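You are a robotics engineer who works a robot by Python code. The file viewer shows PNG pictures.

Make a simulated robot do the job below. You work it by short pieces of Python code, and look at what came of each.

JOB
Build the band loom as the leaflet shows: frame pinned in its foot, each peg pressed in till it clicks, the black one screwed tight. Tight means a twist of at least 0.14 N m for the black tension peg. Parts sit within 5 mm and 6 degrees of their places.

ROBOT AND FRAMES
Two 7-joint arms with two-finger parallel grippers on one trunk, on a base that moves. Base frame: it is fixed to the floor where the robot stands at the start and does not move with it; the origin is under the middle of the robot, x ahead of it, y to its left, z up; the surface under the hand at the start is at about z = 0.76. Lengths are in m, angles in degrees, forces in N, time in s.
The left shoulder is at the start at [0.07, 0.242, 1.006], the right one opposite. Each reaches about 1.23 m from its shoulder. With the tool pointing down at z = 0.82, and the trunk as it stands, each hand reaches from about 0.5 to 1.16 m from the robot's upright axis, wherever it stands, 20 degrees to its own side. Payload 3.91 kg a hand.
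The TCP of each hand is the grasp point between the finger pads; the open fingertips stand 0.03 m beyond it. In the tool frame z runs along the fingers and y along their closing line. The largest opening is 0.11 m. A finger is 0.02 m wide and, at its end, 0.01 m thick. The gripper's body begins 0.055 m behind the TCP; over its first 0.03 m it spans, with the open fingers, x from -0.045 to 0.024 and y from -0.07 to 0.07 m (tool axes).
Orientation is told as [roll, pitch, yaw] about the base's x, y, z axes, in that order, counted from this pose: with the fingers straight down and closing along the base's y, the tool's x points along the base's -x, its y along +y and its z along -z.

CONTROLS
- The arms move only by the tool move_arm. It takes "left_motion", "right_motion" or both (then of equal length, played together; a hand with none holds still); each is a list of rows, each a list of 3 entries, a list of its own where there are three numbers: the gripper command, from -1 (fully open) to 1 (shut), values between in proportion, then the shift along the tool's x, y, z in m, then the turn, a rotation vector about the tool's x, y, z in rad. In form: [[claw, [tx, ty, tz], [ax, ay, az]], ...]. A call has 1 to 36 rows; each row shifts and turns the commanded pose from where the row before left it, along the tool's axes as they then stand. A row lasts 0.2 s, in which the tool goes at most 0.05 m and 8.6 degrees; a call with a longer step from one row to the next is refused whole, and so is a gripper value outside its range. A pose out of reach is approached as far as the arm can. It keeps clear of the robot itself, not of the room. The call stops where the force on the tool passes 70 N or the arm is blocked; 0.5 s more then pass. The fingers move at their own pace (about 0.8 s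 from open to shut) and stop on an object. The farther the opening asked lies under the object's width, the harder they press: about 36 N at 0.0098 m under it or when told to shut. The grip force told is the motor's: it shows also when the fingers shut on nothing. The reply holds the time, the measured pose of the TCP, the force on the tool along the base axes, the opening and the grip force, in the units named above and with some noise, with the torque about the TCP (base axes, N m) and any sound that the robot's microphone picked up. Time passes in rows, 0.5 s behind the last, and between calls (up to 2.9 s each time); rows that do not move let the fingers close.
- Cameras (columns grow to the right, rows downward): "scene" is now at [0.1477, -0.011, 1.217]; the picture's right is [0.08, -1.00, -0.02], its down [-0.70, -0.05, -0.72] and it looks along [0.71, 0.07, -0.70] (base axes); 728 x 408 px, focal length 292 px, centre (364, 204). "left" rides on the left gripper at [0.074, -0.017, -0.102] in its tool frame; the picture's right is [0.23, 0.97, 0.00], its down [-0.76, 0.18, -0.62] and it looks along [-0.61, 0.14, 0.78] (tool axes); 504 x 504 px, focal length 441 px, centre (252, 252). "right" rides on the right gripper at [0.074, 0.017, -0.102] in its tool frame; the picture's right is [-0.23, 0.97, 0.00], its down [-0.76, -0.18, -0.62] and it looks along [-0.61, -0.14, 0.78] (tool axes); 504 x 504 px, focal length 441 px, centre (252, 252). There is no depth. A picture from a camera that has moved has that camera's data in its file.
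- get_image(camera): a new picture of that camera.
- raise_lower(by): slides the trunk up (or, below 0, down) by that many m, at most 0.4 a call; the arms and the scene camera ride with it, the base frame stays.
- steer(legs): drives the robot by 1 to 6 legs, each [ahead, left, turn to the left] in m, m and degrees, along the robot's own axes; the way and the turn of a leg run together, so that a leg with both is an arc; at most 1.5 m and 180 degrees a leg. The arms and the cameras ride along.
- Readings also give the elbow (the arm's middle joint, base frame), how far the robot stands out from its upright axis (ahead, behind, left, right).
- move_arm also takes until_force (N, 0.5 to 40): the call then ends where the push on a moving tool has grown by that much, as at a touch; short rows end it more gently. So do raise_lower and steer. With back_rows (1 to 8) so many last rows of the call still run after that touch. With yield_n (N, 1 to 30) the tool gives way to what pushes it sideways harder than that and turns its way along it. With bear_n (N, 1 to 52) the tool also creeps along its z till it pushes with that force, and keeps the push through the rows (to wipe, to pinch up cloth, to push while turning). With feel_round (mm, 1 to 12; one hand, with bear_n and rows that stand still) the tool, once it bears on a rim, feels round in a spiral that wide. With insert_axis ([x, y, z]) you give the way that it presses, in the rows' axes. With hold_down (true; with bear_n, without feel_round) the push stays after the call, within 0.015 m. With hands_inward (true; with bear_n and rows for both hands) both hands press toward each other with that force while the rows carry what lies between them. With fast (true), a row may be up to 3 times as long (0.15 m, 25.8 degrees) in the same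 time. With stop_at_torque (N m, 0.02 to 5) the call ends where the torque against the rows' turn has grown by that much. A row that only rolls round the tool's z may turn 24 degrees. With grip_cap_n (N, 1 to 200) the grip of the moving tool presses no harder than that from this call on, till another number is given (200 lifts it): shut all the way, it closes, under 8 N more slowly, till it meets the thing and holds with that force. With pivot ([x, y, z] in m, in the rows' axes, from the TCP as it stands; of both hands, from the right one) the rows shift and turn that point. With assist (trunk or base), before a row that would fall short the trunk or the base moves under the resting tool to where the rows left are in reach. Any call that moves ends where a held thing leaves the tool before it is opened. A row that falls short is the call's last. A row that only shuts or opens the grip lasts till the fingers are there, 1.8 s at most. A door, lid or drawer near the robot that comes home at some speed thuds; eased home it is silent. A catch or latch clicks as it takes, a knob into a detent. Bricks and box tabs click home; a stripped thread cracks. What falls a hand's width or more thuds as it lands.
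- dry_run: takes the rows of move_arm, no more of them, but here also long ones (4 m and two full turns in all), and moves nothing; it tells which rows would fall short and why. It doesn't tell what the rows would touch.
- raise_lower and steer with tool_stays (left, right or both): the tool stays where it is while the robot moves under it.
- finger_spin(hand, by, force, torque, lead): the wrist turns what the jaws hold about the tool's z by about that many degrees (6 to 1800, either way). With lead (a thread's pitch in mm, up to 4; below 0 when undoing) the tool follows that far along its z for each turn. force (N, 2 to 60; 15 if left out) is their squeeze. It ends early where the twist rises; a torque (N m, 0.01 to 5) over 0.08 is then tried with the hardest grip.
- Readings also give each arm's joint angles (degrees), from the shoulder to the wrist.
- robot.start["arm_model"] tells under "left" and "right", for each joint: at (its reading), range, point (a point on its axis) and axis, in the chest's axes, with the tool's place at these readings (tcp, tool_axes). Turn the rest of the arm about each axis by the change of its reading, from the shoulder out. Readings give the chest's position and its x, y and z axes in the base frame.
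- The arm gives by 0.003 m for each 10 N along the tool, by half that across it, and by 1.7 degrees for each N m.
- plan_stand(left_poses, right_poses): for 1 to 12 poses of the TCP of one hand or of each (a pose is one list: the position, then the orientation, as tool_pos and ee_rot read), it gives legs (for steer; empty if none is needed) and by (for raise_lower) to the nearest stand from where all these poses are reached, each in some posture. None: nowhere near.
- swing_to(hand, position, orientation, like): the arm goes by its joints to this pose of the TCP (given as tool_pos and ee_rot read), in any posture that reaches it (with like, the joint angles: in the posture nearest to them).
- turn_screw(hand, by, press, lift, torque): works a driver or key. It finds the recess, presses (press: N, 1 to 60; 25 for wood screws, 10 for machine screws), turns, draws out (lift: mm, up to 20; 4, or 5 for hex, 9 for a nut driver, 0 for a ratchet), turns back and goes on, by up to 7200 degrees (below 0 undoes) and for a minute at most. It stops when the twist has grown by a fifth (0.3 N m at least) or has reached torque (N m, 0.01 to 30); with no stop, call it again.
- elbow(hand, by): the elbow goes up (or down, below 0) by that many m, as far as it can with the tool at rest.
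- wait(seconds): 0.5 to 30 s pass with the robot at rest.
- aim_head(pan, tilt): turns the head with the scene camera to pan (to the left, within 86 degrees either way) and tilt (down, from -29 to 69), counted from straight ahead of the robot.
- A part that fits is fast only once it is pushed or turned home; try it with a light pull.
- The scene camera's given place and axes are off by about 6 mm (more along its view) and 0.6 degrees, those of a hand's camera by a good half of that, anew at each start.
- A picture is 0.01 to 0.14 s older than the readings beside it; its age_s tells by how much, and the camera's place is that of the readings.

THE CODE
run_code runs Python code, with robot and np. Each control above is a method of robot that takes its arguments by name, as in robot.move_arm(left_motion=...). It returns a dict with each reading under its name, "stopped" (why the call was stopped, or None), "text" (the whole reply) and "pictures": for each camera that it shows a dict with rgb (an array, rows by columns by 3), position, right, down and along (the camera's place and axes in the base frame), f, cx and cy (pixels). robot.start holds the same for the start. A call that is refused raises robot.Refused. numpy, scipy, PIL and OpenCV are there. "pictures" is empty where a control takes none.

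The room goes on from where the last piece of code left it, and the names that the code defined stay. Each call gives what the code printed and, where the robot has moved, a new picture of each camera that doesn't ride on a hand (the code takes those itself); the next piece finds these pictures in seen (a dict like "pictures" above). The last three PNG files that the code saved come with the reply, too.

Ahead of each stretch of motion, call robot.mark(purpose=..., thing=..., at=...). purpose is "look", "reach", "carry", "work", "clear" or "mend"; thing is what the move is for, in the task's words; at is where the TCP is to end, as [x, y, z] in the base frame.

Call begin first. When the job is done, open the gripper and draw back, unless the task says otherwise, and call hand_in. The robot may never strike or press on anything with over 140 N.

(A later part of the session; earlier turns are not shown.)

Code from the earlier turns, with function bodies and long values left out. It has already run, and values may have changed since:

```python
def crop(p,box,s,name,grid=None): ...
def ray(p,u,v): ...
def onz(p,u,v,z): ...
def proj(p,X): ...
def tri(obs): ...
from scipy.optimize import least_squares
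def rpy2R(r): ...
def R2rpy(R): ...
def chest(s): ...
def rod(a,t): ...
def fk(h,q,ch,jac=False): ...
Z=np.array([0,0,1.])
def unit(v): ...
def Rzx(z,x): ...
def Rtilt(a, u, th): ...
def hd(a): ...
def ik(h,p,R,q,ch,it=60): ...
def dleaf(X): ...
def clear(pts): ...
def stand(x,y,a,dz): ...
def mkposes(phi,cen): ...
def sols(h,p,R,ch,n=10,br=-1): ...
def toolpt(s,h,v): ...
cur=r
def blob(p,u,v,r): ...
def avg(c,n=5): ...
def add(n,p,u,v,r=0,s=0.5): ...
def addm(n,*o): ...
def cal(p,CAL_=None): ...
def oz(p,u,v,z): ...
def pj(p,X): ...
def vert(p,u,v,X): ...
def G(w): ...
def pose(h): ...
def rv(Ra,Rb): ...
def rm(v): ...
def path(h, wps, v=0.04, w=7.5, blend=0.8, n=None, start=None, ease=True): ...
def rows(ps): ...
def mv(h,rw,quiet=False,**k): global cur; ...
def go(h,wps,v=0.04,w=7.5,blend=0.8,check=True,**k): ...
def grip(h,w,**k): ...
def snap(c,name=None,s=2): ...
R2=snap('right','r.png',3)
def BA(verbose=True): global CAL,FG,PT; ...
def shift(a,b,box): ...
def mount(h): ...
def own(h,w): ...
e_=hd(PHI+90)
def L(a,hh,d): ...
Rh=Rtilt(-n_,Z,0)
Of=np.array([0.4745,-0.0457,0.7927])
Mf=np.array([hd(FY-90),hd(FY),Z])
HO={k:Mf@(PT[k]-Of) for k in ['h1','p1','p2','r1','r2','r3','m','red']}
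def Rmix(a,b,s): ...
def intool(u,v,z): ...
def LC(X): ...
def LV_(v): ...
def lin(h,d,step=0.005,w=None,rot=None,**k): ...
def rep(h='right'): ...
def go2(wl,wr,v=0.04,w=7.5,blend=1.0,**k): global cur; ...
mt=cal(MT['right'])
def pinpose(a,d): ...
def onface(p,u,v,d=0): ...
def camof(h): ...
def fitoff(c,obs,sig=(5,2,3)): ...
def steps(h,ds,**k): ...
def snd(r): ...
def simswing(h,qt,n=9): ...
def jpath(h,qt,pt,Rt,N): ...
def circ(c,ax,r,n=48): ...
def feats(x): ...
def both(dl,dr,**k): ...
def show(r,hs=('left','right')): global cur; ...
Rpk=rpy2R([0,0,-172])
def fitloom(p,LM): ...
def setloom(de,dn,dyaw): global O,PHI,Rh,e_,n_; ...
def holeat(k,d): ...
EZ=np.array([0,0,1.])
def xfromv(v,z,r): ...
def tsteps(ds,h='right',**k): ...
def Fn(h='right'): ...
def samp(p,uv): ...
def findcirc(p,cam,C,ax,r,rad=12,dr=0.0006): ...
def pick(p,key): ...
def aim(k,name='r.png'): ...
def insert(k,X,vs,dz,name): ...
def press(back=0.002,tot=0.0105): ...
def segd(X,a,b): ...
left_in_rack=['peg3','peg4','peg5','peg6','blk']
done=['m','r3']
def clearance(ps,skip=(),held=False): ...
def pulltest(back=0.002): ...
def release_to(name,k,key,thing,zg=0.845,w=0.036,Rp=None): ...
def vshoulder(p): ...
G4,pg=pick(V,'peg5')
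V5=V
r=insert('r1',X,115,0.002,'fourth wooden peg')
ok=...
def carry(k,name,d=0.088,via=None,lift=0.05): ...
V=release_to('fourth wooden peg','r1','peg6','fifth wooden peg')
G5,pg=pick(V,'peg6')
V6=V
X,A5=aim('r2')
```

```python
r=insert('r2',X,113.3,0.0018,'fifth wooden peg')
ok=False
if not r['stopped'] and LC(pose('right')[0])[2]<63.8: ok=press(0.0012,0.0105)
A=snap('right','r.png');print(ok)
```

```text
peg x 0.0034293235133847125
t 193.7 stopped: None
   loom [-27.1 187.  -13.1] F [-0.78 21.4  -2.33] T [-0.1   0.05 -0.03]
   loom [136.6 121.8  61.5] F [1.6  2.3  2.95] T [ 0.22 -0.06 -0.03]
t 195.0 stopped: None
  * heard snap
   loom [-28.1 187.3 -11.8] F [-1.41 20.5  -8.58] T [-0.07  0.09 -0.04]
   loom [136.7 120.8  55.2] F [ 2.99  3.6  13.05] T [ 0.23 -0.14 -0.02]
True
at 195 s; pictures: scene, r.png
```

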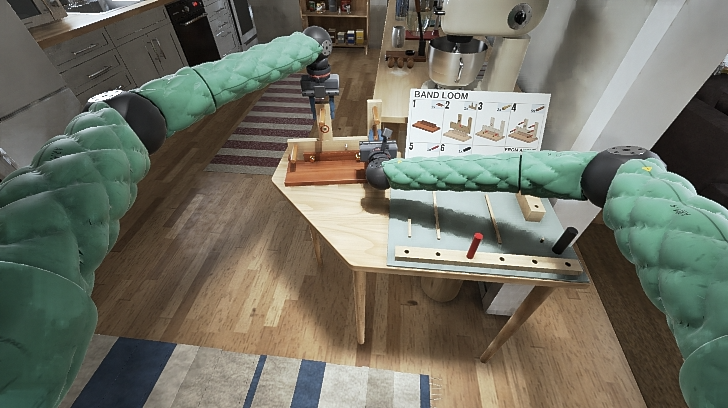

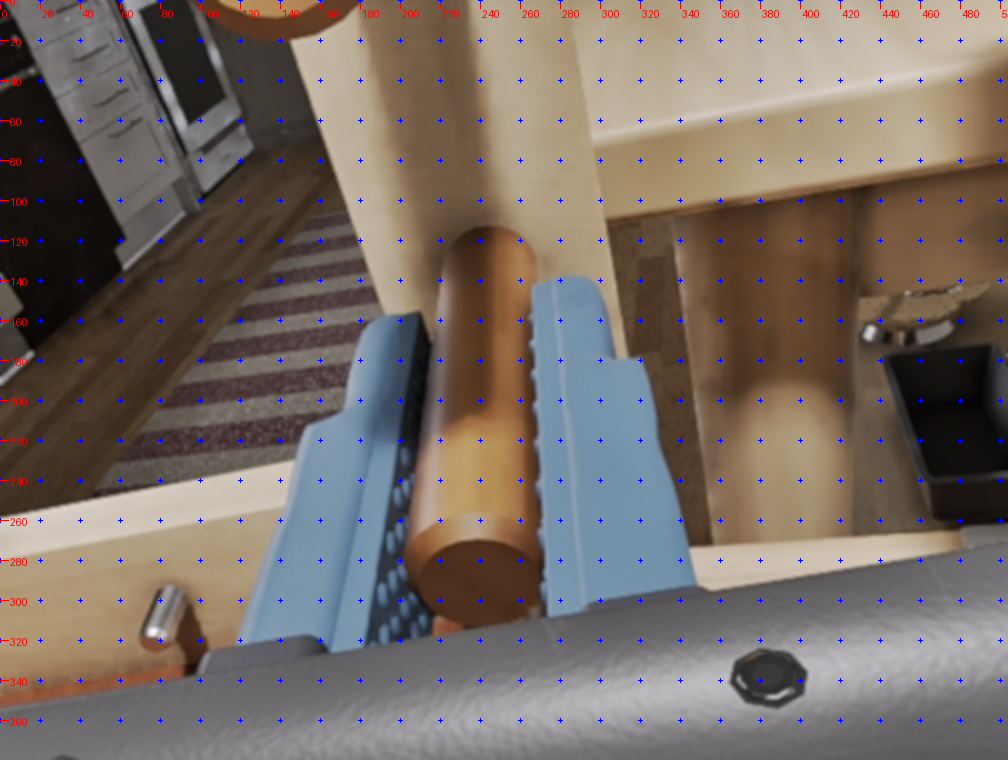

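```python
assert pulltest(0.0012);done.append('r2')
V=release_to('fifth wooden peg','r2','peg3','red peg');left_in_rack.remove('peg3')
G6,pg=pick(V,'peg3');crop(G6,(150,50,350,330),4,'a.png',10);print(vshoulder(G6),pg[0][2],G6['position'][2]-.1018)
carry('red','red peg',lift=0.055);X,A6=aim('red')
```

```text
t 195.9 stopped: None
   loom [-28.1 187.3 -11.3] F [-0.18 24.1   1.99] T [ 0.    0.16 -0.15]
   loom [137.1 121.1  55.4] F [ 1.38  1.5  -5.46] T [ 0.1  -0.06  0.  ]
clear {'blk': 205, 'm': 106, 'r3': 50, 'h1': 200, 'r1': 42, 'leaf': 43, 'table': 74}
t 201.9 stopped: None
  right p [0.4139, -0.0763, 0.9123] rot [-0.2, -0.1, -171.7] F [0.4, 0.5, 0.0] w 0.0386 g 0.0 q [91.2, 57.1, -103.4, 127.9, 82.5, -79.6, -117.0] el [0.2138, -0.5268, 1.1966]
top [233.8708 157.4296] [ 0.4144 -0.0714  0.87  ] [ 0.4155 -0.0748  0.8699]
t 203.2 stopped: None
  right p [0.4155, -0.0717, 0.8464] rot [-0.3, -0.2, -172.2] F [-0.5, 0.0, -0.6] w 0.0357 g 0.1 q [87.4, 55.4, -107.1, 125.7, 77.1, -75.1, -115.7] el [0.2266, -0.5181, 1.1693]
t 204.0 stopped: None
  right p [0.4157, -0.0719, 0.8464] rot [0.0, 0.2, -172.1] F [0.9, 0.3, 1.1] w 0.0166 g 36.1 q [87.4, 55.4, -107.1, 125.8, 76.7, -75.2, -115.5] el [0.2266, -0.5181, 1.1693]
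  * left_mean force [0.24, 3.68, 22.84]
  * right_mean force [-0.43, -0.08, 0.27]
113.5 0.8464 0.847
clear {'blk': 181, 'm': 48, 'r3': 116, 'h1': 73, 'r1': 111, 'r2': 111, 'leaf': 171, 'table': 19}
t 208.5 stopped: None
  right p [0.7219, 0.3476, 0.9017] rot [56.0, 89.5, -115.9] F [0.3, 0.7, -0.3] w 0.0166 g 35.8 q [79.7, 7.9, -108.9, 85.8, -15.7, -74.5, -68.7] el [0.4225, -0.1333, 1.0891]
   loom [-26.8 120.7  89.2] F [-0.65 -0.3  -0.4 ] T [-0.04 -0.01  0.  ]
pred [ 0.0019 -0.0009  0.0892] [0.0013 0.     0.0884] uv [244.3505 101.3702] hole in tool [ 0.0034 -0.0006  0.0888]
at 209 s; pictures: scene, a.png, r.png
```

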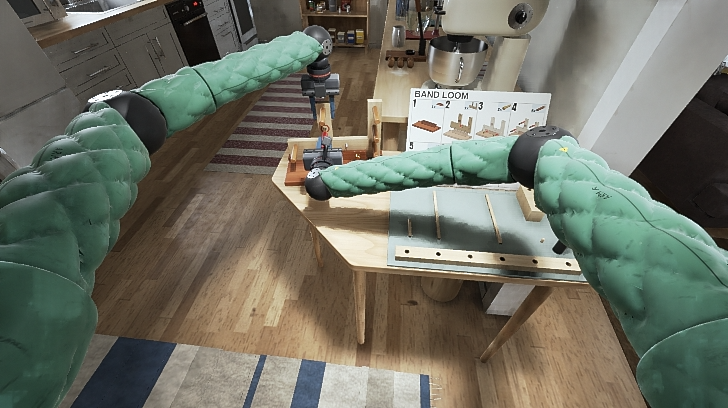

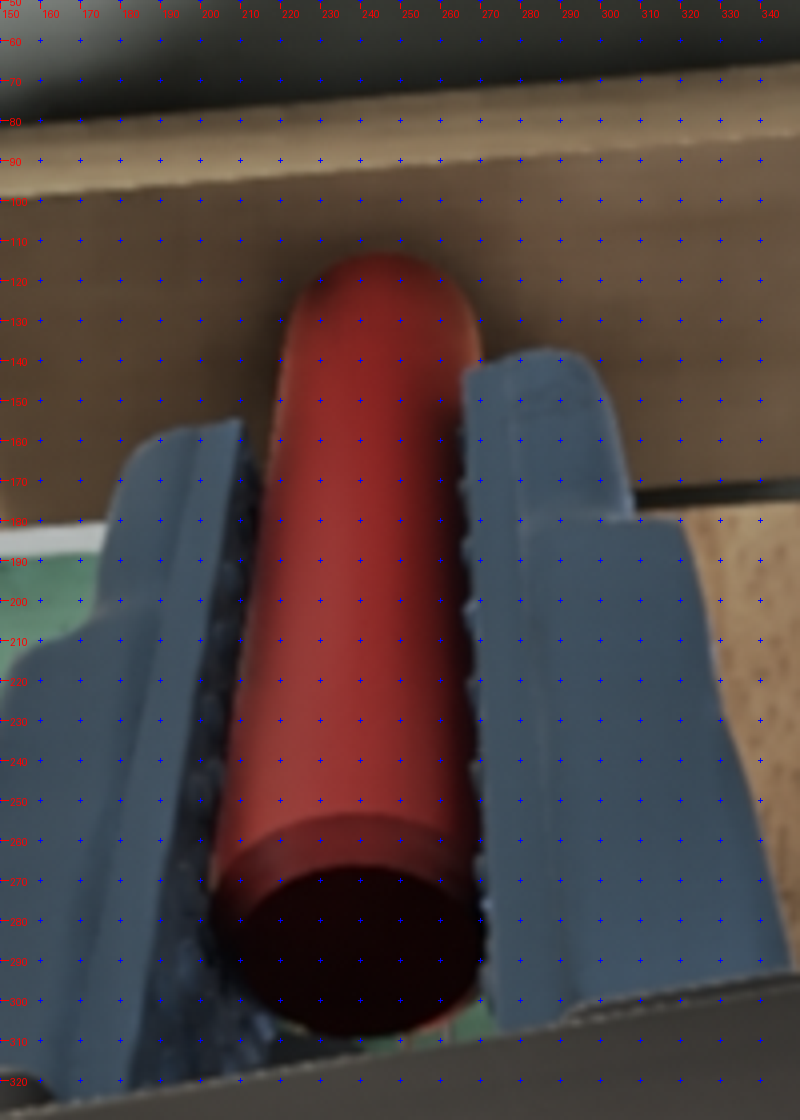

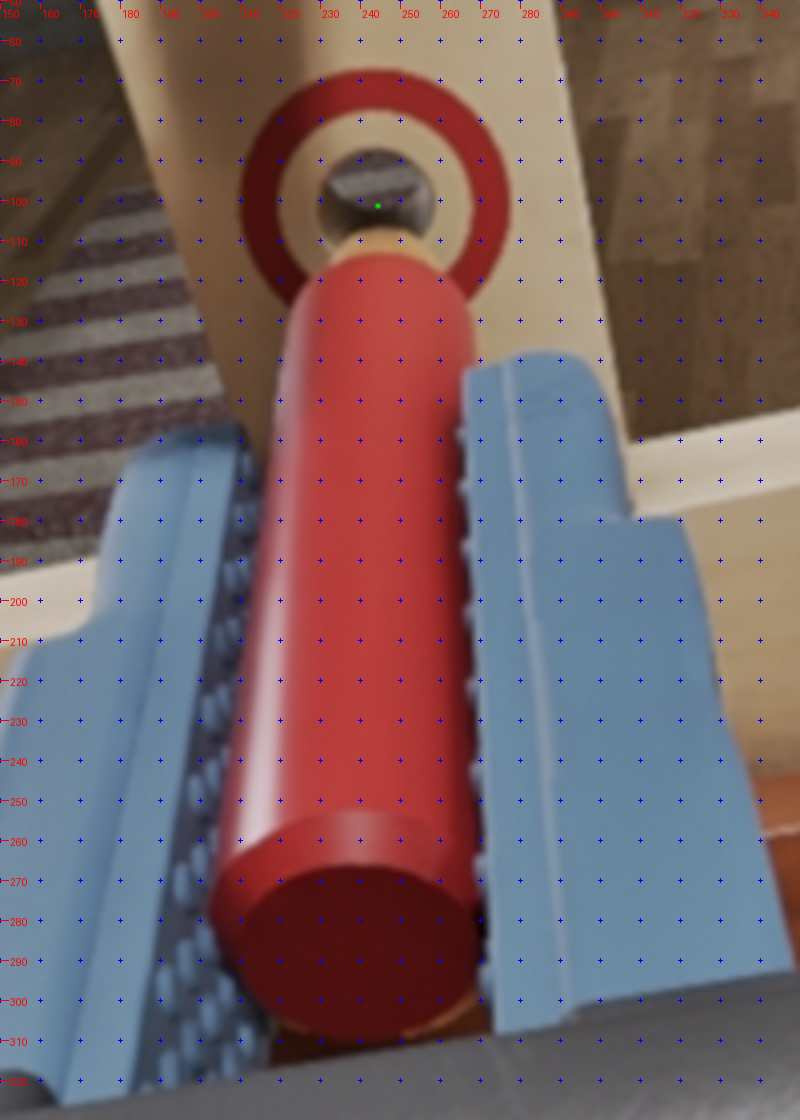

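```python
r=insert('red',X,113.2,0.003,'red peg')
ok=False
if not r['stopped'] and LC(pose('right')[0])[2]<65: ok=press(0.0012,0.0105)
A=snap('right','a.png');print(ok)
if ok and pulltest(0.0012):
    done.append('red');Ared=snap('right')
    VB=release_to('red peg','red','blk','black tension peg',zg=0.82,w=0.044);crop(VB,(0,0,504,380),3,'r.png',20);print(pj(VB,PT['blk']))
```

```text
peg x 0.0029888757740953475
t 210.5 stopped: None
   loom [-28.1 187.3 -11.9] F [ 1.41 23.2  -2.12] T [-0.09  0.1  -0.07]
   loom [-27.4 120.8  61.9] F [0.29 2.8  2.97] T [0.25 0.02 0.03]
t 211.9 stopped: None
  * heard snap
   loom [-28.1 187.3 -11.9] F [ 1.34 21.2  -5.16] T [-0.18  0.17 -0.13]
   loom [-29.  121.2  54.6] F [ 2.41  2.2  10.04] T [ 0.21 -0.15  0.03]
True
t 212.5 stopped: None
   loom [-28.1 187.3 -11.9] F [ 1.05 22.8   0.45] T [-0.07  0.15 -0.04]
   loom [-29.  121.1  54.7] F [ 0.83  3.9  -2.31] T [ 0.26 -0.02 -0.03]
clear {'m': 50, 'r3': 107, 'h1': 53, 'r1': 99, 'r2': 101, 'leaf': 194, 'table': 73}
t 219.4 stopped: None
  right p [0.4713, -0.3221, 0.9144] rot [-0.3, -0.5, -171.6] F [0.5, -0.4, -0.6] w 0.0465 g 0.1 q [93.4, 75.0, -104.3, 114.6, 86.4, -79.6, -148.7] el [0.0653, -0.6063, 1.1966]
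[241.5168 132.3198]
at 219 s; pictures: scene, a.png, r.png
```

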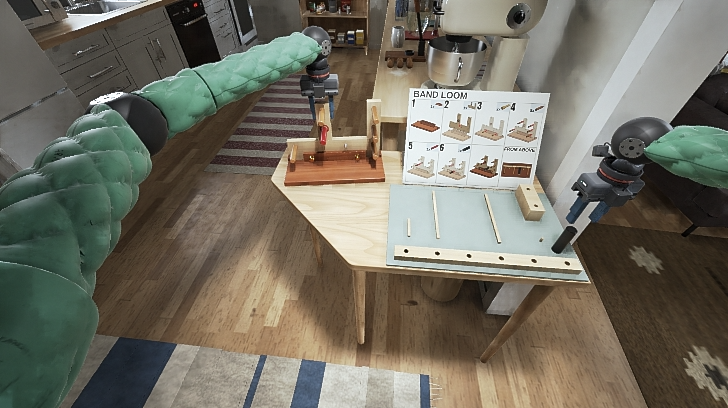

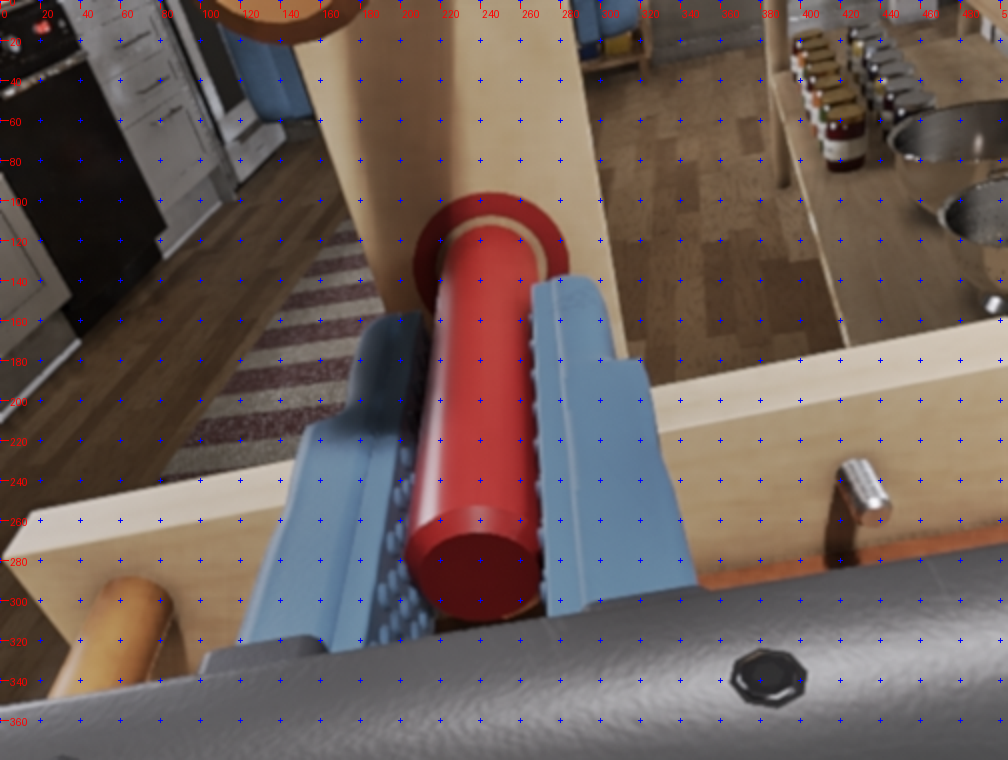

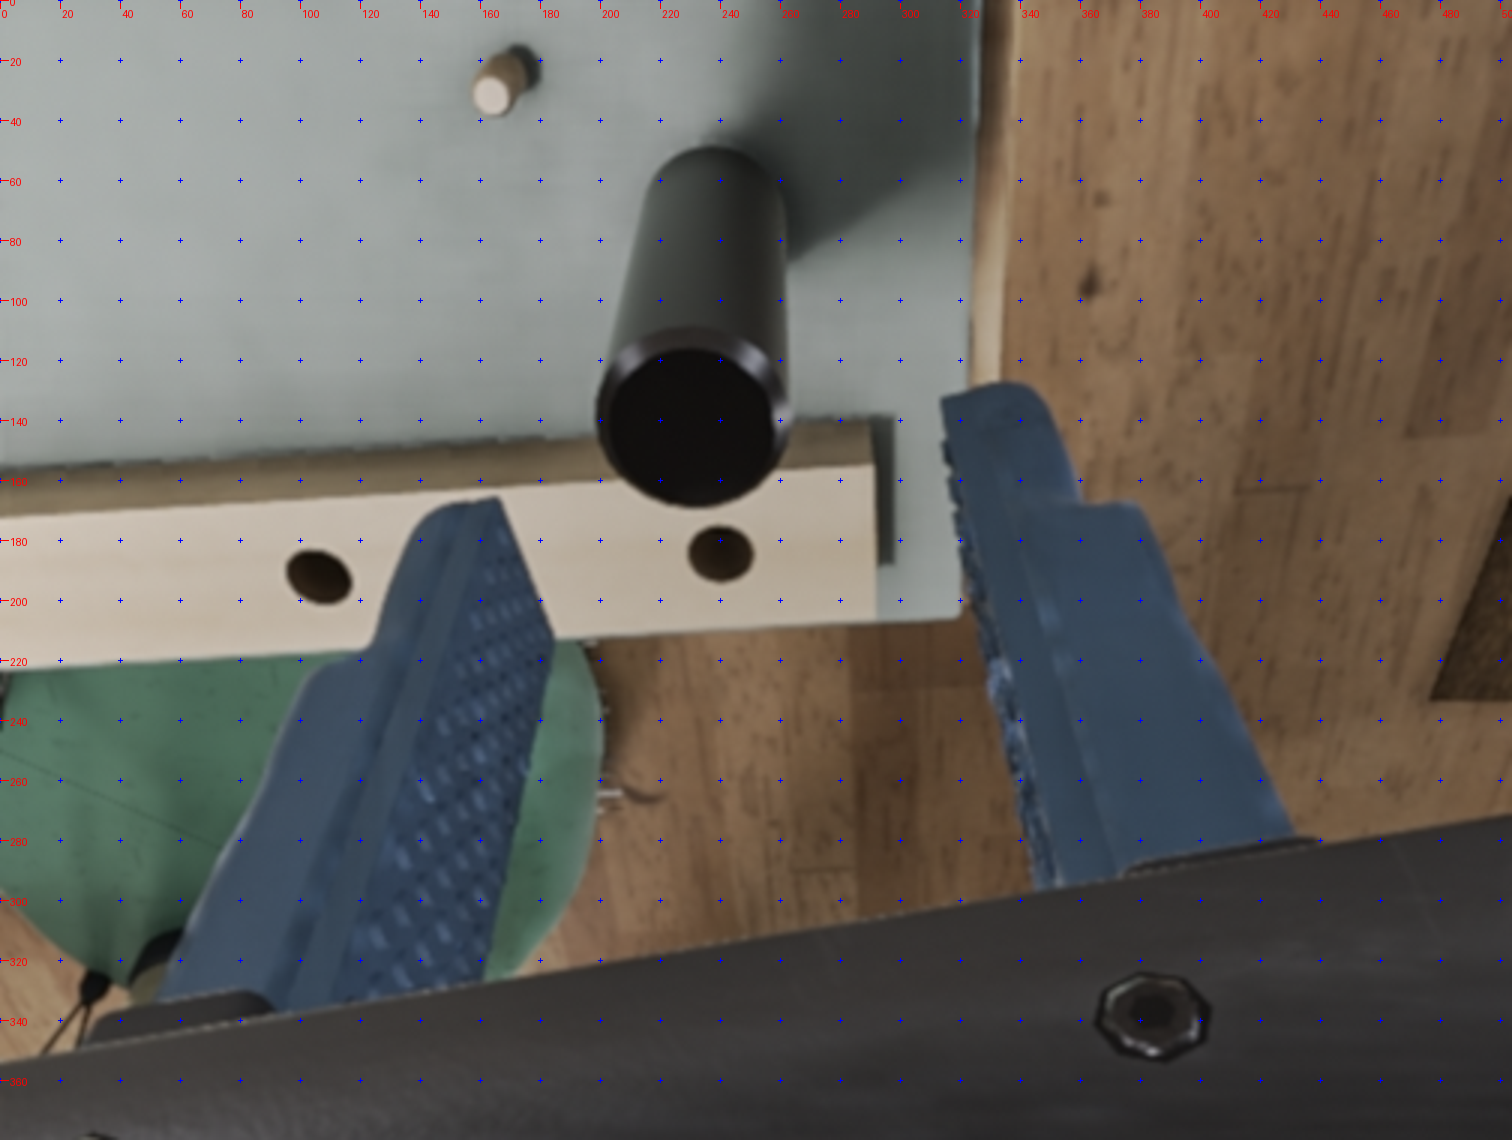

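```python
T_=oz(VB,231,142.3,.8486);B_=oz(VB,237.5,71,.767);print(T_,B_,oz(VB,231,142.3,.851),PT['blk'])
S5=avg('scene');crop(S5,(290,55,350,125),14,'a.png',10);crop(S5,(555,140,660,235),10,'b.png',10)
for h in ('left','right'): print(h,[np.round(pj(S5,toolpt(cur,h,v)),1) for v in [(-.024,-.07,-.07),(-.024,.07,-.07),(-.045,-.02,-.07),(-.045,.02,-.07)]])
pk=np.array([B_[0],(B_[1]+T_[1])/2,0.837])
r=go('right',[(pk,Rpk,0.042)],v=0.028);B1=snap('right');crop(B1,(150,50,350,330),4,'r.png',10)
print('expected for a centred peg: bottom edge',min(proj(mt,q)[1] for q in circ(np.array([0,0,.070]),EZ,.013)),'top centre',proj(mt,[0,0,-.0116]))
```

```text
[ 0.467  -0.3158  0.8486] [ 0.4698 -0.3162  0.767 ] [ 0.4681 -0.316   0.851 ] [ 0.4709 -0.3205  0.8486]
left [array([295.9,  91.9]), array([343.1,  90.4]), array([312.4,  94.5]), array([326.1,  94.1])]
right [array([579.9, 197.7]), array([643.5, 194.8]), array([609.4, 203.5]), array([628. , 202.7])]
t 220.5 stopped: None
  right p [0.4697, -0.3139, 0.8368] rot [0.1, 0.2, -172.1] F [0.0, -0.1, 0.6] w 0.0438 g 0.1 q [88.9, 72.9, -107.9, 113.2, 81.3, -72.4, -146.2] el [0.08, -0.6009, 1.1843]
expected for a centred peg: bottom edge 93.5459715400259 top centre [242.878  252.6224]
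at 221 s; pictures: scene, a.png, b.png, r.png
```

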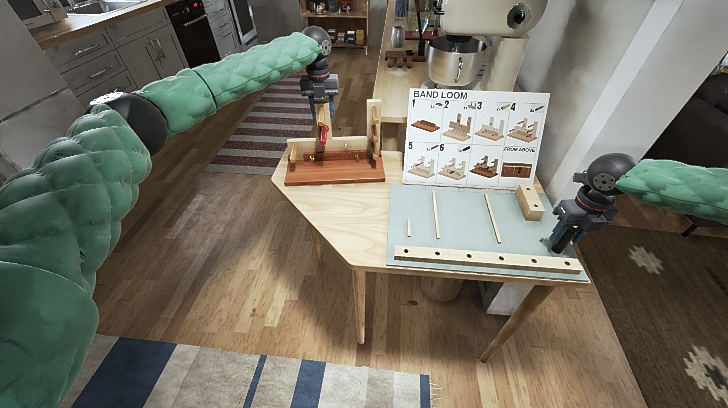

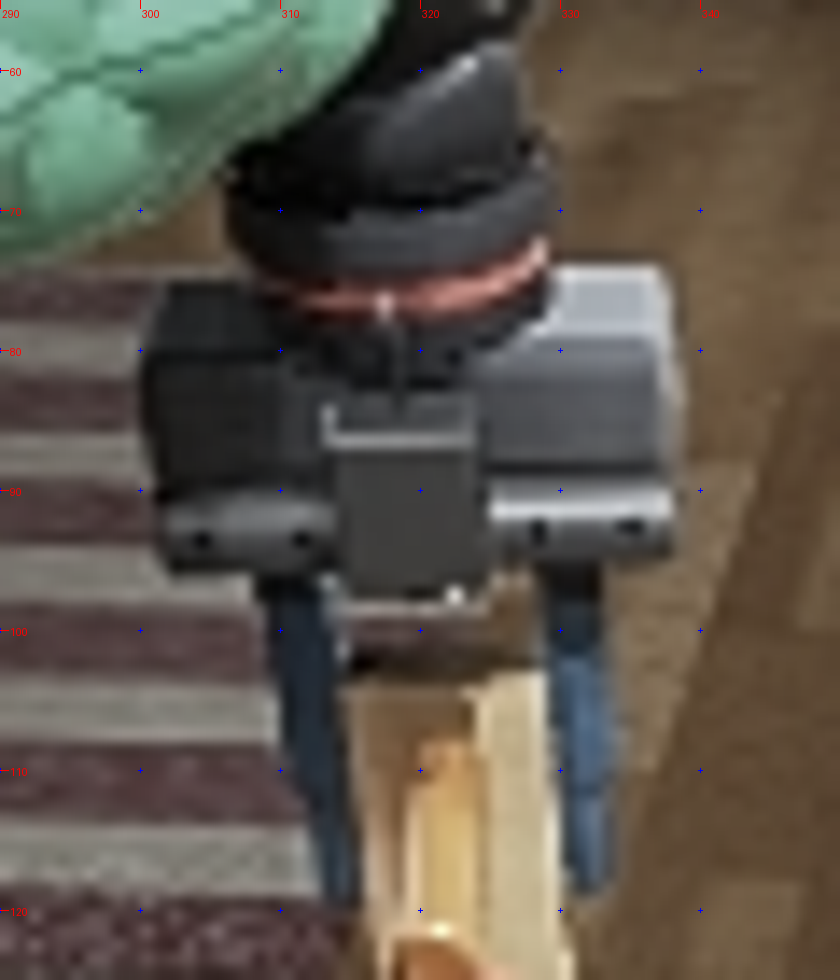

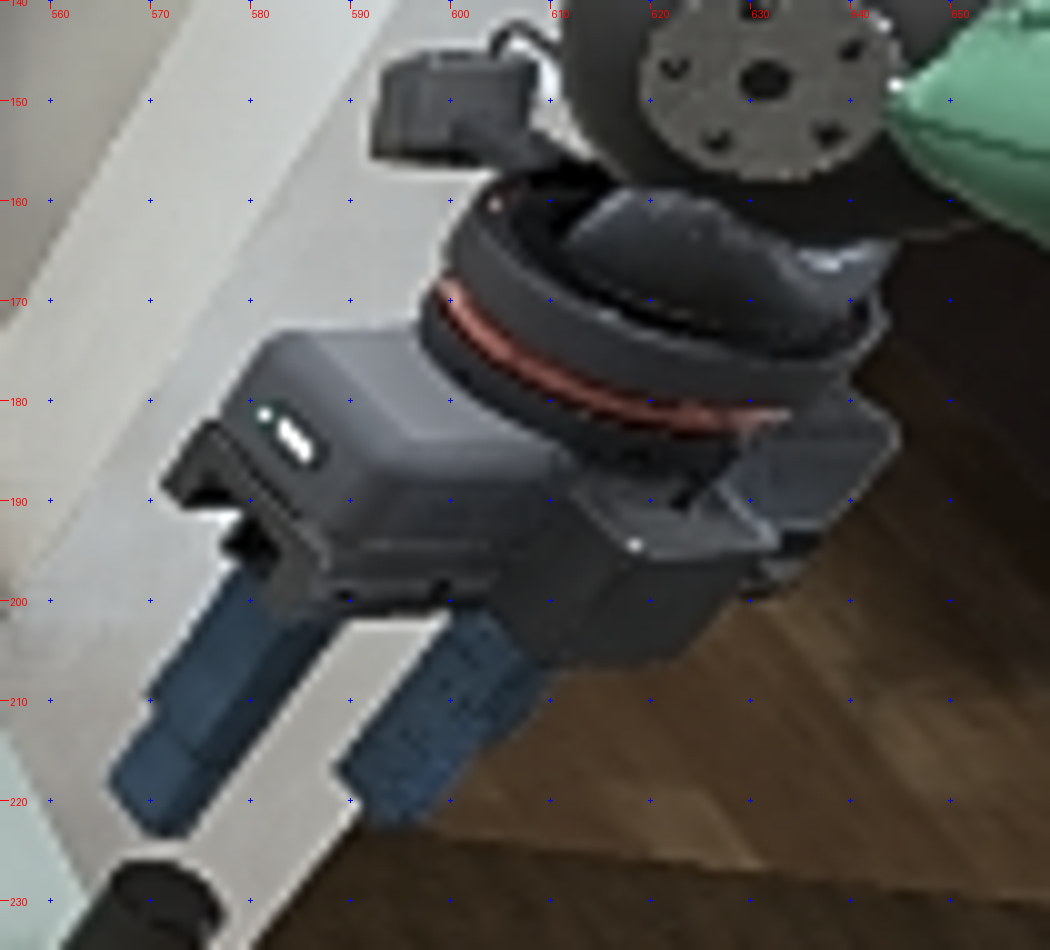

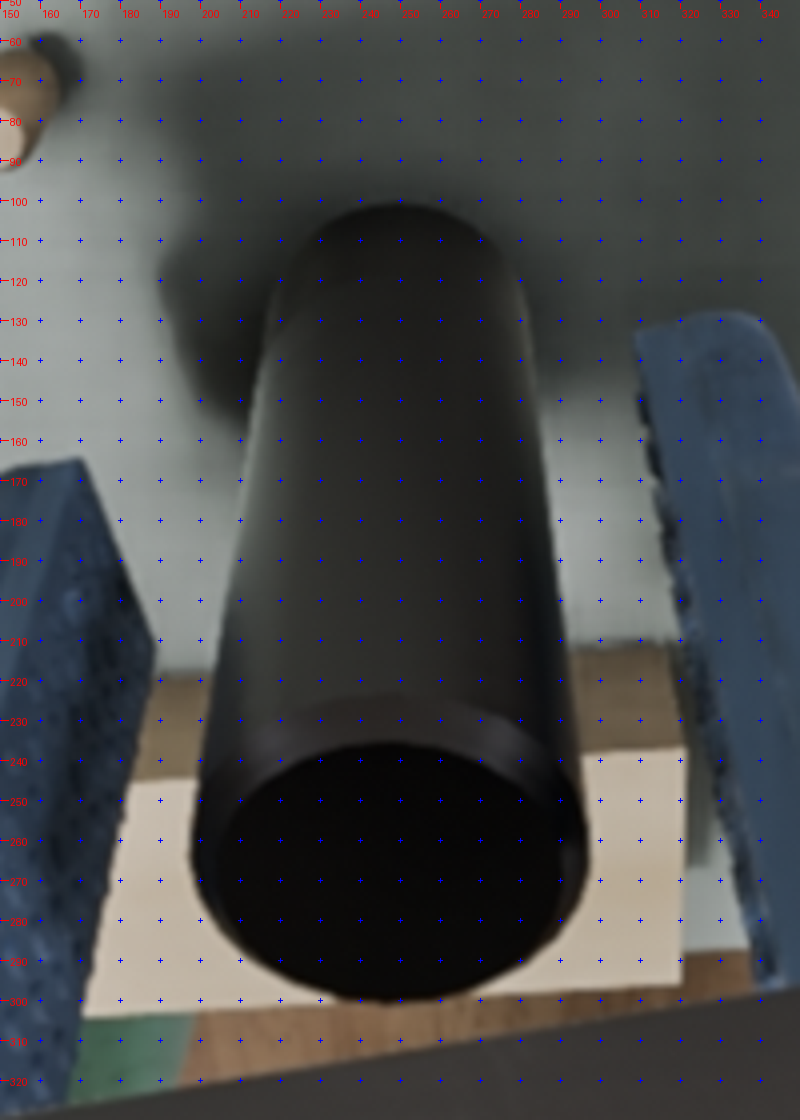

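```python
def bfeat(x,zb):
    c=np.array([x[0],x[1],0])/1000;r_=x[3]/1000
    P1=np.array([proj(mt,q) for q in circ(c+EZ*(x[2]+2)/1000,EZ,r_,120)]);P0=np.array([proj(mt,q) for q in circ(c+EZ*x[2]/1000,EZ,r_-x[4]/1000,120)]);P2=np.array([proj(mt,q) for q in circ(c+EZ*zb,EZ,r_,120)])
    return np.array([P1[:,0].min(),P1[:,0].max(),P1[:,1].min(),P0[:,1].min(),max(P0[:,1].max(),P1[:,1].max()),P2[:,1].min()])
for zb in (0.066,0.068,0.070):
    s=least_squares(lambda x:bfeat(x,zb)-[197.5,297.5,223,235.5,301,100.5],[-2,1,-14,13,1.5],diff_step=1e-3);print(zb,s.x,s.fun)
```

```text
0.066 [ -1.2286   0.9777 -17.3019  12.7112   1.9217] [-0.2585  0.2582  0.6055 -0.2785 -0.3557 -0.0212]
0.068 [ -2.0722   0.7584 -16.2926  12.8663   1.9475] [-0.273   0.2726  0.6392 -0.2941 -0.3757 -0.0221]
0.07 [ -2.9159   0.539  -15.2831  13.0215   1.9734] [-0.2871  0.2868  0.6722 -0.3094 -0.3952 -0.023 ]
at 221 s; pictures: none, as the robot has not moved
```

```python
mv('right',[[G(0.036),[-0.0026,0.0005,0],[0,0,0]]],quiet=True);grip('right',0);B2=snap('right');crop(B2,(150,50,350,330),4,'a.png',10)
left_in_rack.remove('blk')
HO['stud']=Mf@(oz(R2,398.5,145,.7927)-Of);print(HO['stud'],LC(onface(A,429,235)))
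HO['stud']=np.array([0.0397,0.0572,0])
carry('stud','black tension peg',d=0.112,via=[0.53,-0.12,0.92],lift=0.05)
B3=snap('right');crop(B3,(150,50,350,330),4,'r.png',10);L20=snap('left');crop(L20,(300,120,420,240),8,'l.png',10)
```

```text
t 221.8 stopped: None
  right p [0.4677, -0.3161, 0.8351] rot [0.0, 0.1, -172.1] F [-0.1, 0.1, -0.5] w 0.0245 g 36.4 q [88.8, 73.3, -107.9, 113.4, 81.4, -72.3, -146.4] el [0.0788, -0.5982, 1.1804]
  * left_mean force [-0.02, 3.39, 22.1]
  * right_mean force [-0.31, 0.34, -0.35]
[0.0401 0.0553 0.    ] [39.4 63.  -0. ]
clear {'m': 115, 'r3': 119, 'h1': 130, 'r1': 54, 'r2': 75, 'red': 59, 'leaf': 102, 'table': 8}
t 226.3 stopped: None
  right p [0.7095, 0.2789, 0.839] rot [158.8, 89.7, -13.4] F [0.8, -0.6, -0.2] w 0.0245 g 35.8 q [71.2, 15.1, -104.7, 88.7, -25.8, -72.6, -69.7] el [0.39, -0.1983, 1.0129]
   loom [ 39.5  58.  111.2] F [ 0.71 -0.2  -0.71] T [0.03 0.   0.  ]
at 226 s; pictures: scene, a.png, r.png, l.png
```

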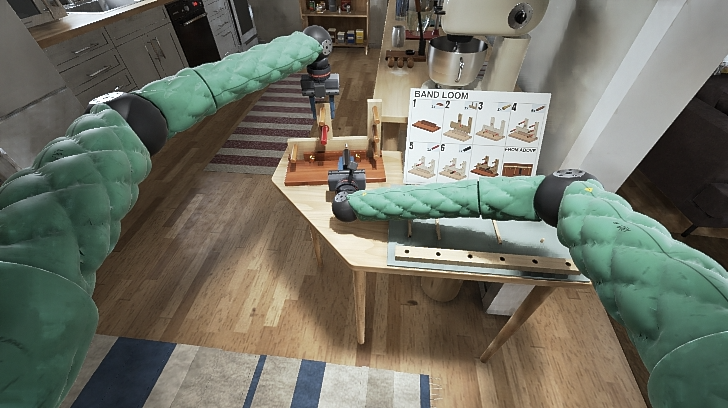

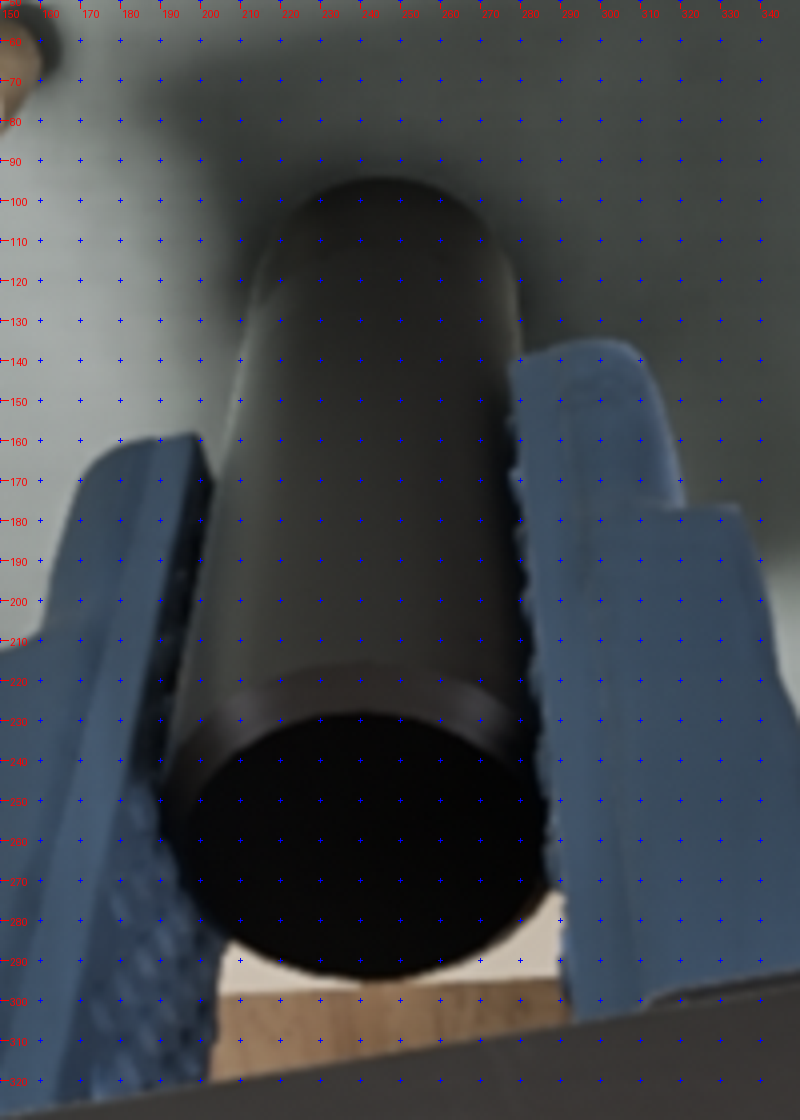

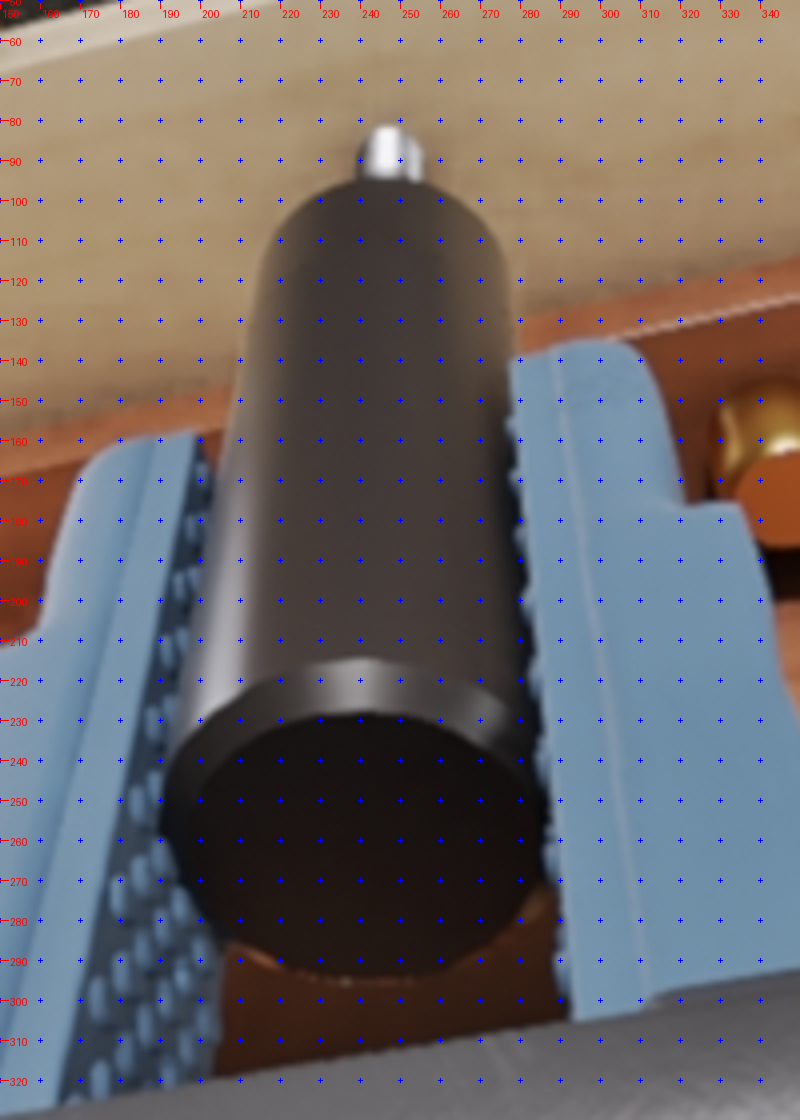

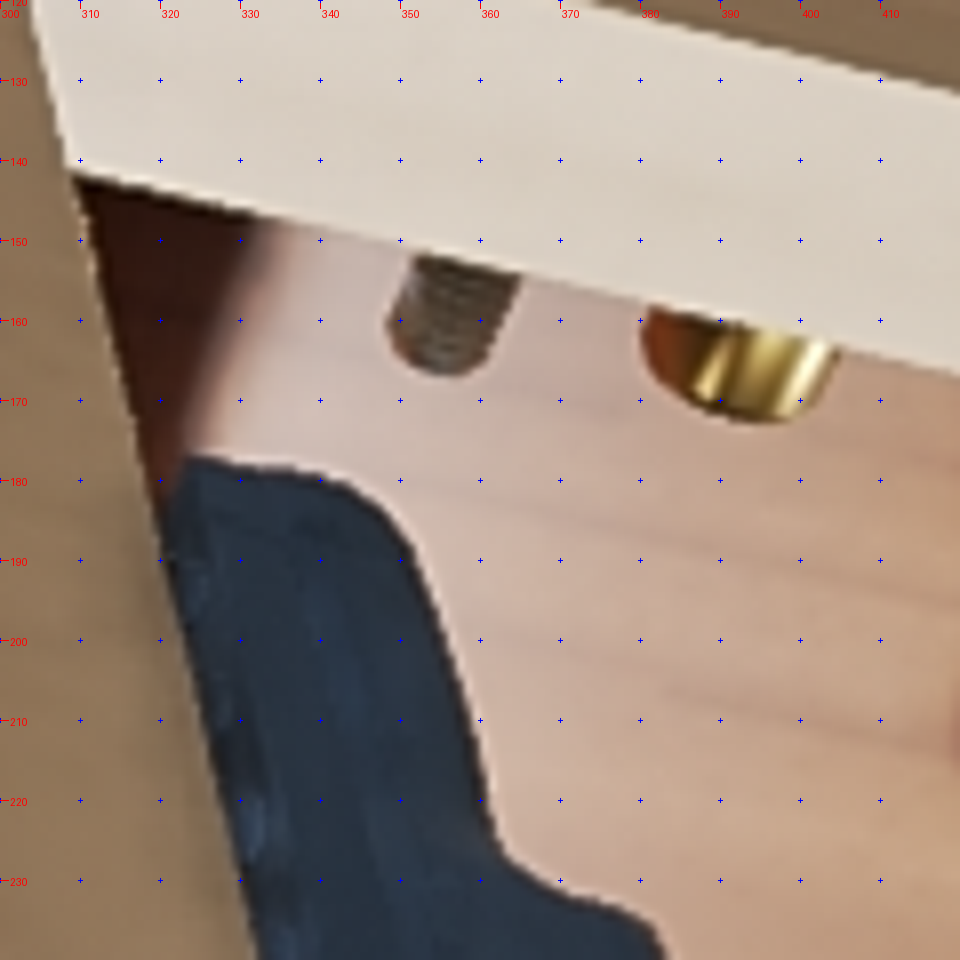

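```python
P_,R=pose('right');zf=(R.T@(holeat('stud',0)-P_))[2];zf2=(R.T@(holeat('stud',0)-B3['position']))[2]-.1018;zf=(zf+zf2)/2
xs=xfromv(81.3,zf,0.004);xb=xfromv(94.2,0.069,0.013);ys=intool(247.3,89,zf)[1];print(zf,xs,xb,ys)
Rz=lambda a:rm([0,0,np.radians(a)])
robot.mark(purpose='carry',thing='black tension peg',at=holeat('stud',0.08).tolist())
tp=P_+R@np.array([(xs-0.2)/1000,ys,0.008])
ps=path('right',[(tp,Rh@Rz(-90))],w=8.3,ease=False);rw=rows(ps);print(robot.dry_run(right_motion=rw+[[1,[0,0,0.03],[0,0,np.pi]]])['text'])
r=mv('right',rw);rep()
B4=snap('right');crop(B4,(150,50,350,330),4,'r.png',10);crop(B4,(0,0,504,380),2,'a.png',20)
```

```text
0.11120541285995095 0.6078726380313325 0.09613106882708394 -0.00011567709666144774
every row is in reach
t 229.6 stopped: None
  right p [0.7176, 0.2774, 0.8391] rot [89.9, -0.1, -82.0] F [-0.4, -0.5, -0.2] w 0.0245 g 36.1 q [88.5, 6.5, -129.1, 87.8, -10.9, -77.7, -139.4] el [0.4313, -0.1252, 1.1574]
   loom [ 42.1  58.1 103.4] F [ 0.44 -0.2   0.47] T [-0.03  0.01 -0.  ]
at 230 s; pictures: scene, r.png, a.png
```

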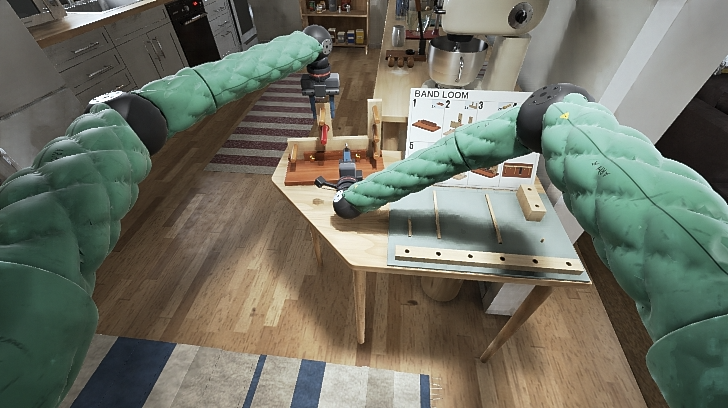

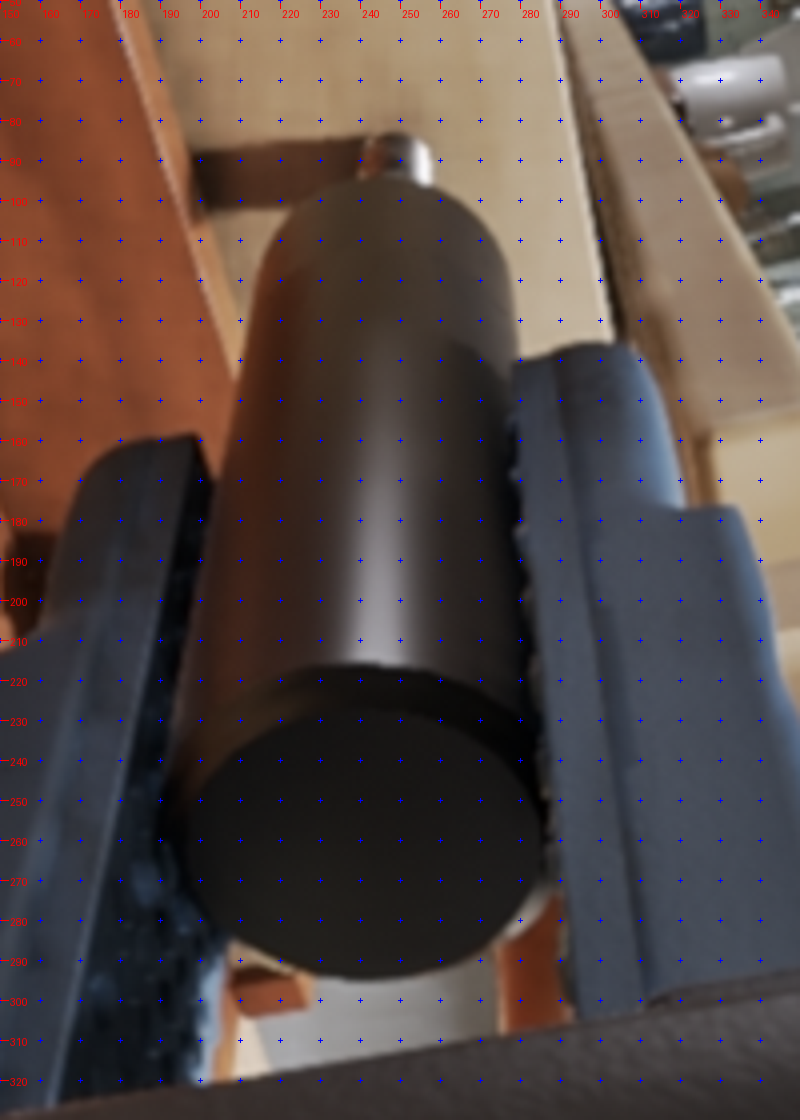

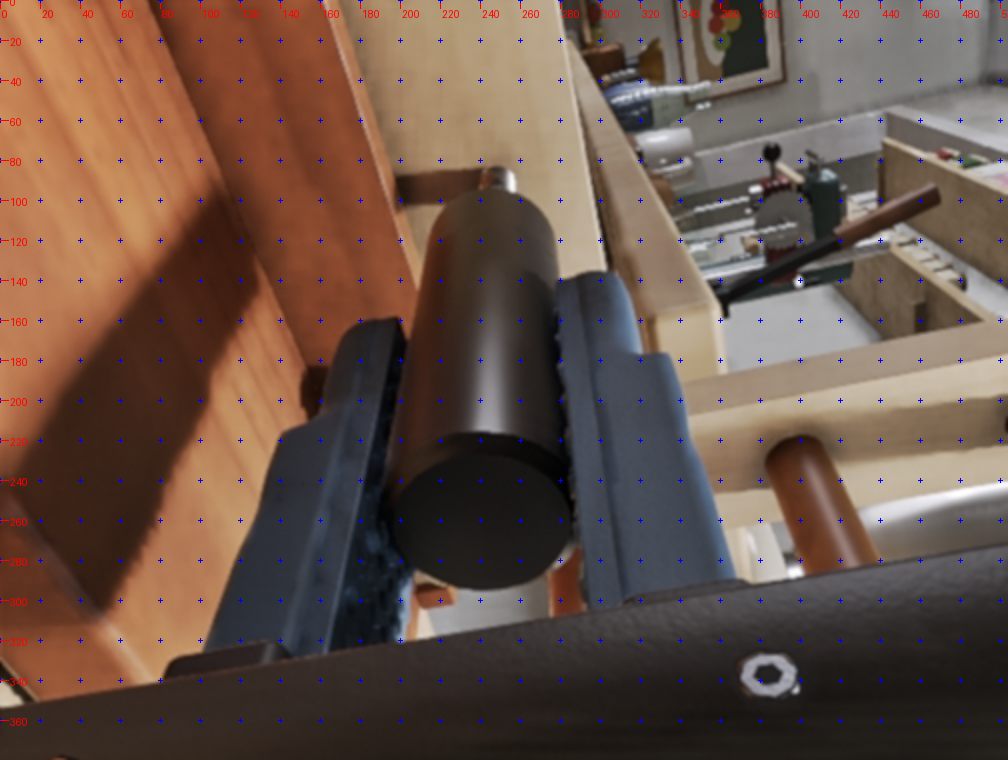

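```python
zf=0.1033;xs=xfromv(83,zf,0.004);ys=intool(249,91,zf)[1];print(xs,ys)
r=tsteps([[(xs-0.3)/2000,ys/2,0.004]]*2+[[0,0,0.002]]*13,until_force=6);rep();rep('left')
B5=snap('right');crop(B5,(150,50,350,330),4,'r.png',10);L21=snap('left');crop(L21,(300,120,420,240),8,'l.png',10)
```

```text
2.3980324360324414 0.0011478816829230722
t 232.6 stopped: stopped in row 12 (right hand): the force on the tool changed by as much as was asked; the commanded pose now lies on the row's line, as far along as the tool got
  right p [0.7416, 0.2838, 0.8405] rot [89.8, 0.2, -82.3] F [0.4, -2.7, -1.0] w 0.0245 g 36.2 q [88.2, 5.7, -128.5, 84.4, -10.4, -75.4, -139.5] el [0.4298, -0.1195, 1.1527]
   loom [39.1 59.5 78.7] F [ 2.73 -1.   -0.02] T [-0.06 -0.21  0.01]
   loom [-27.8 186.1 -13.3] F [-0.42  0.    0.85] T [-0.   -0.06  0.1 ]
at 233 s; pictures: scene, r.png, l.png
```

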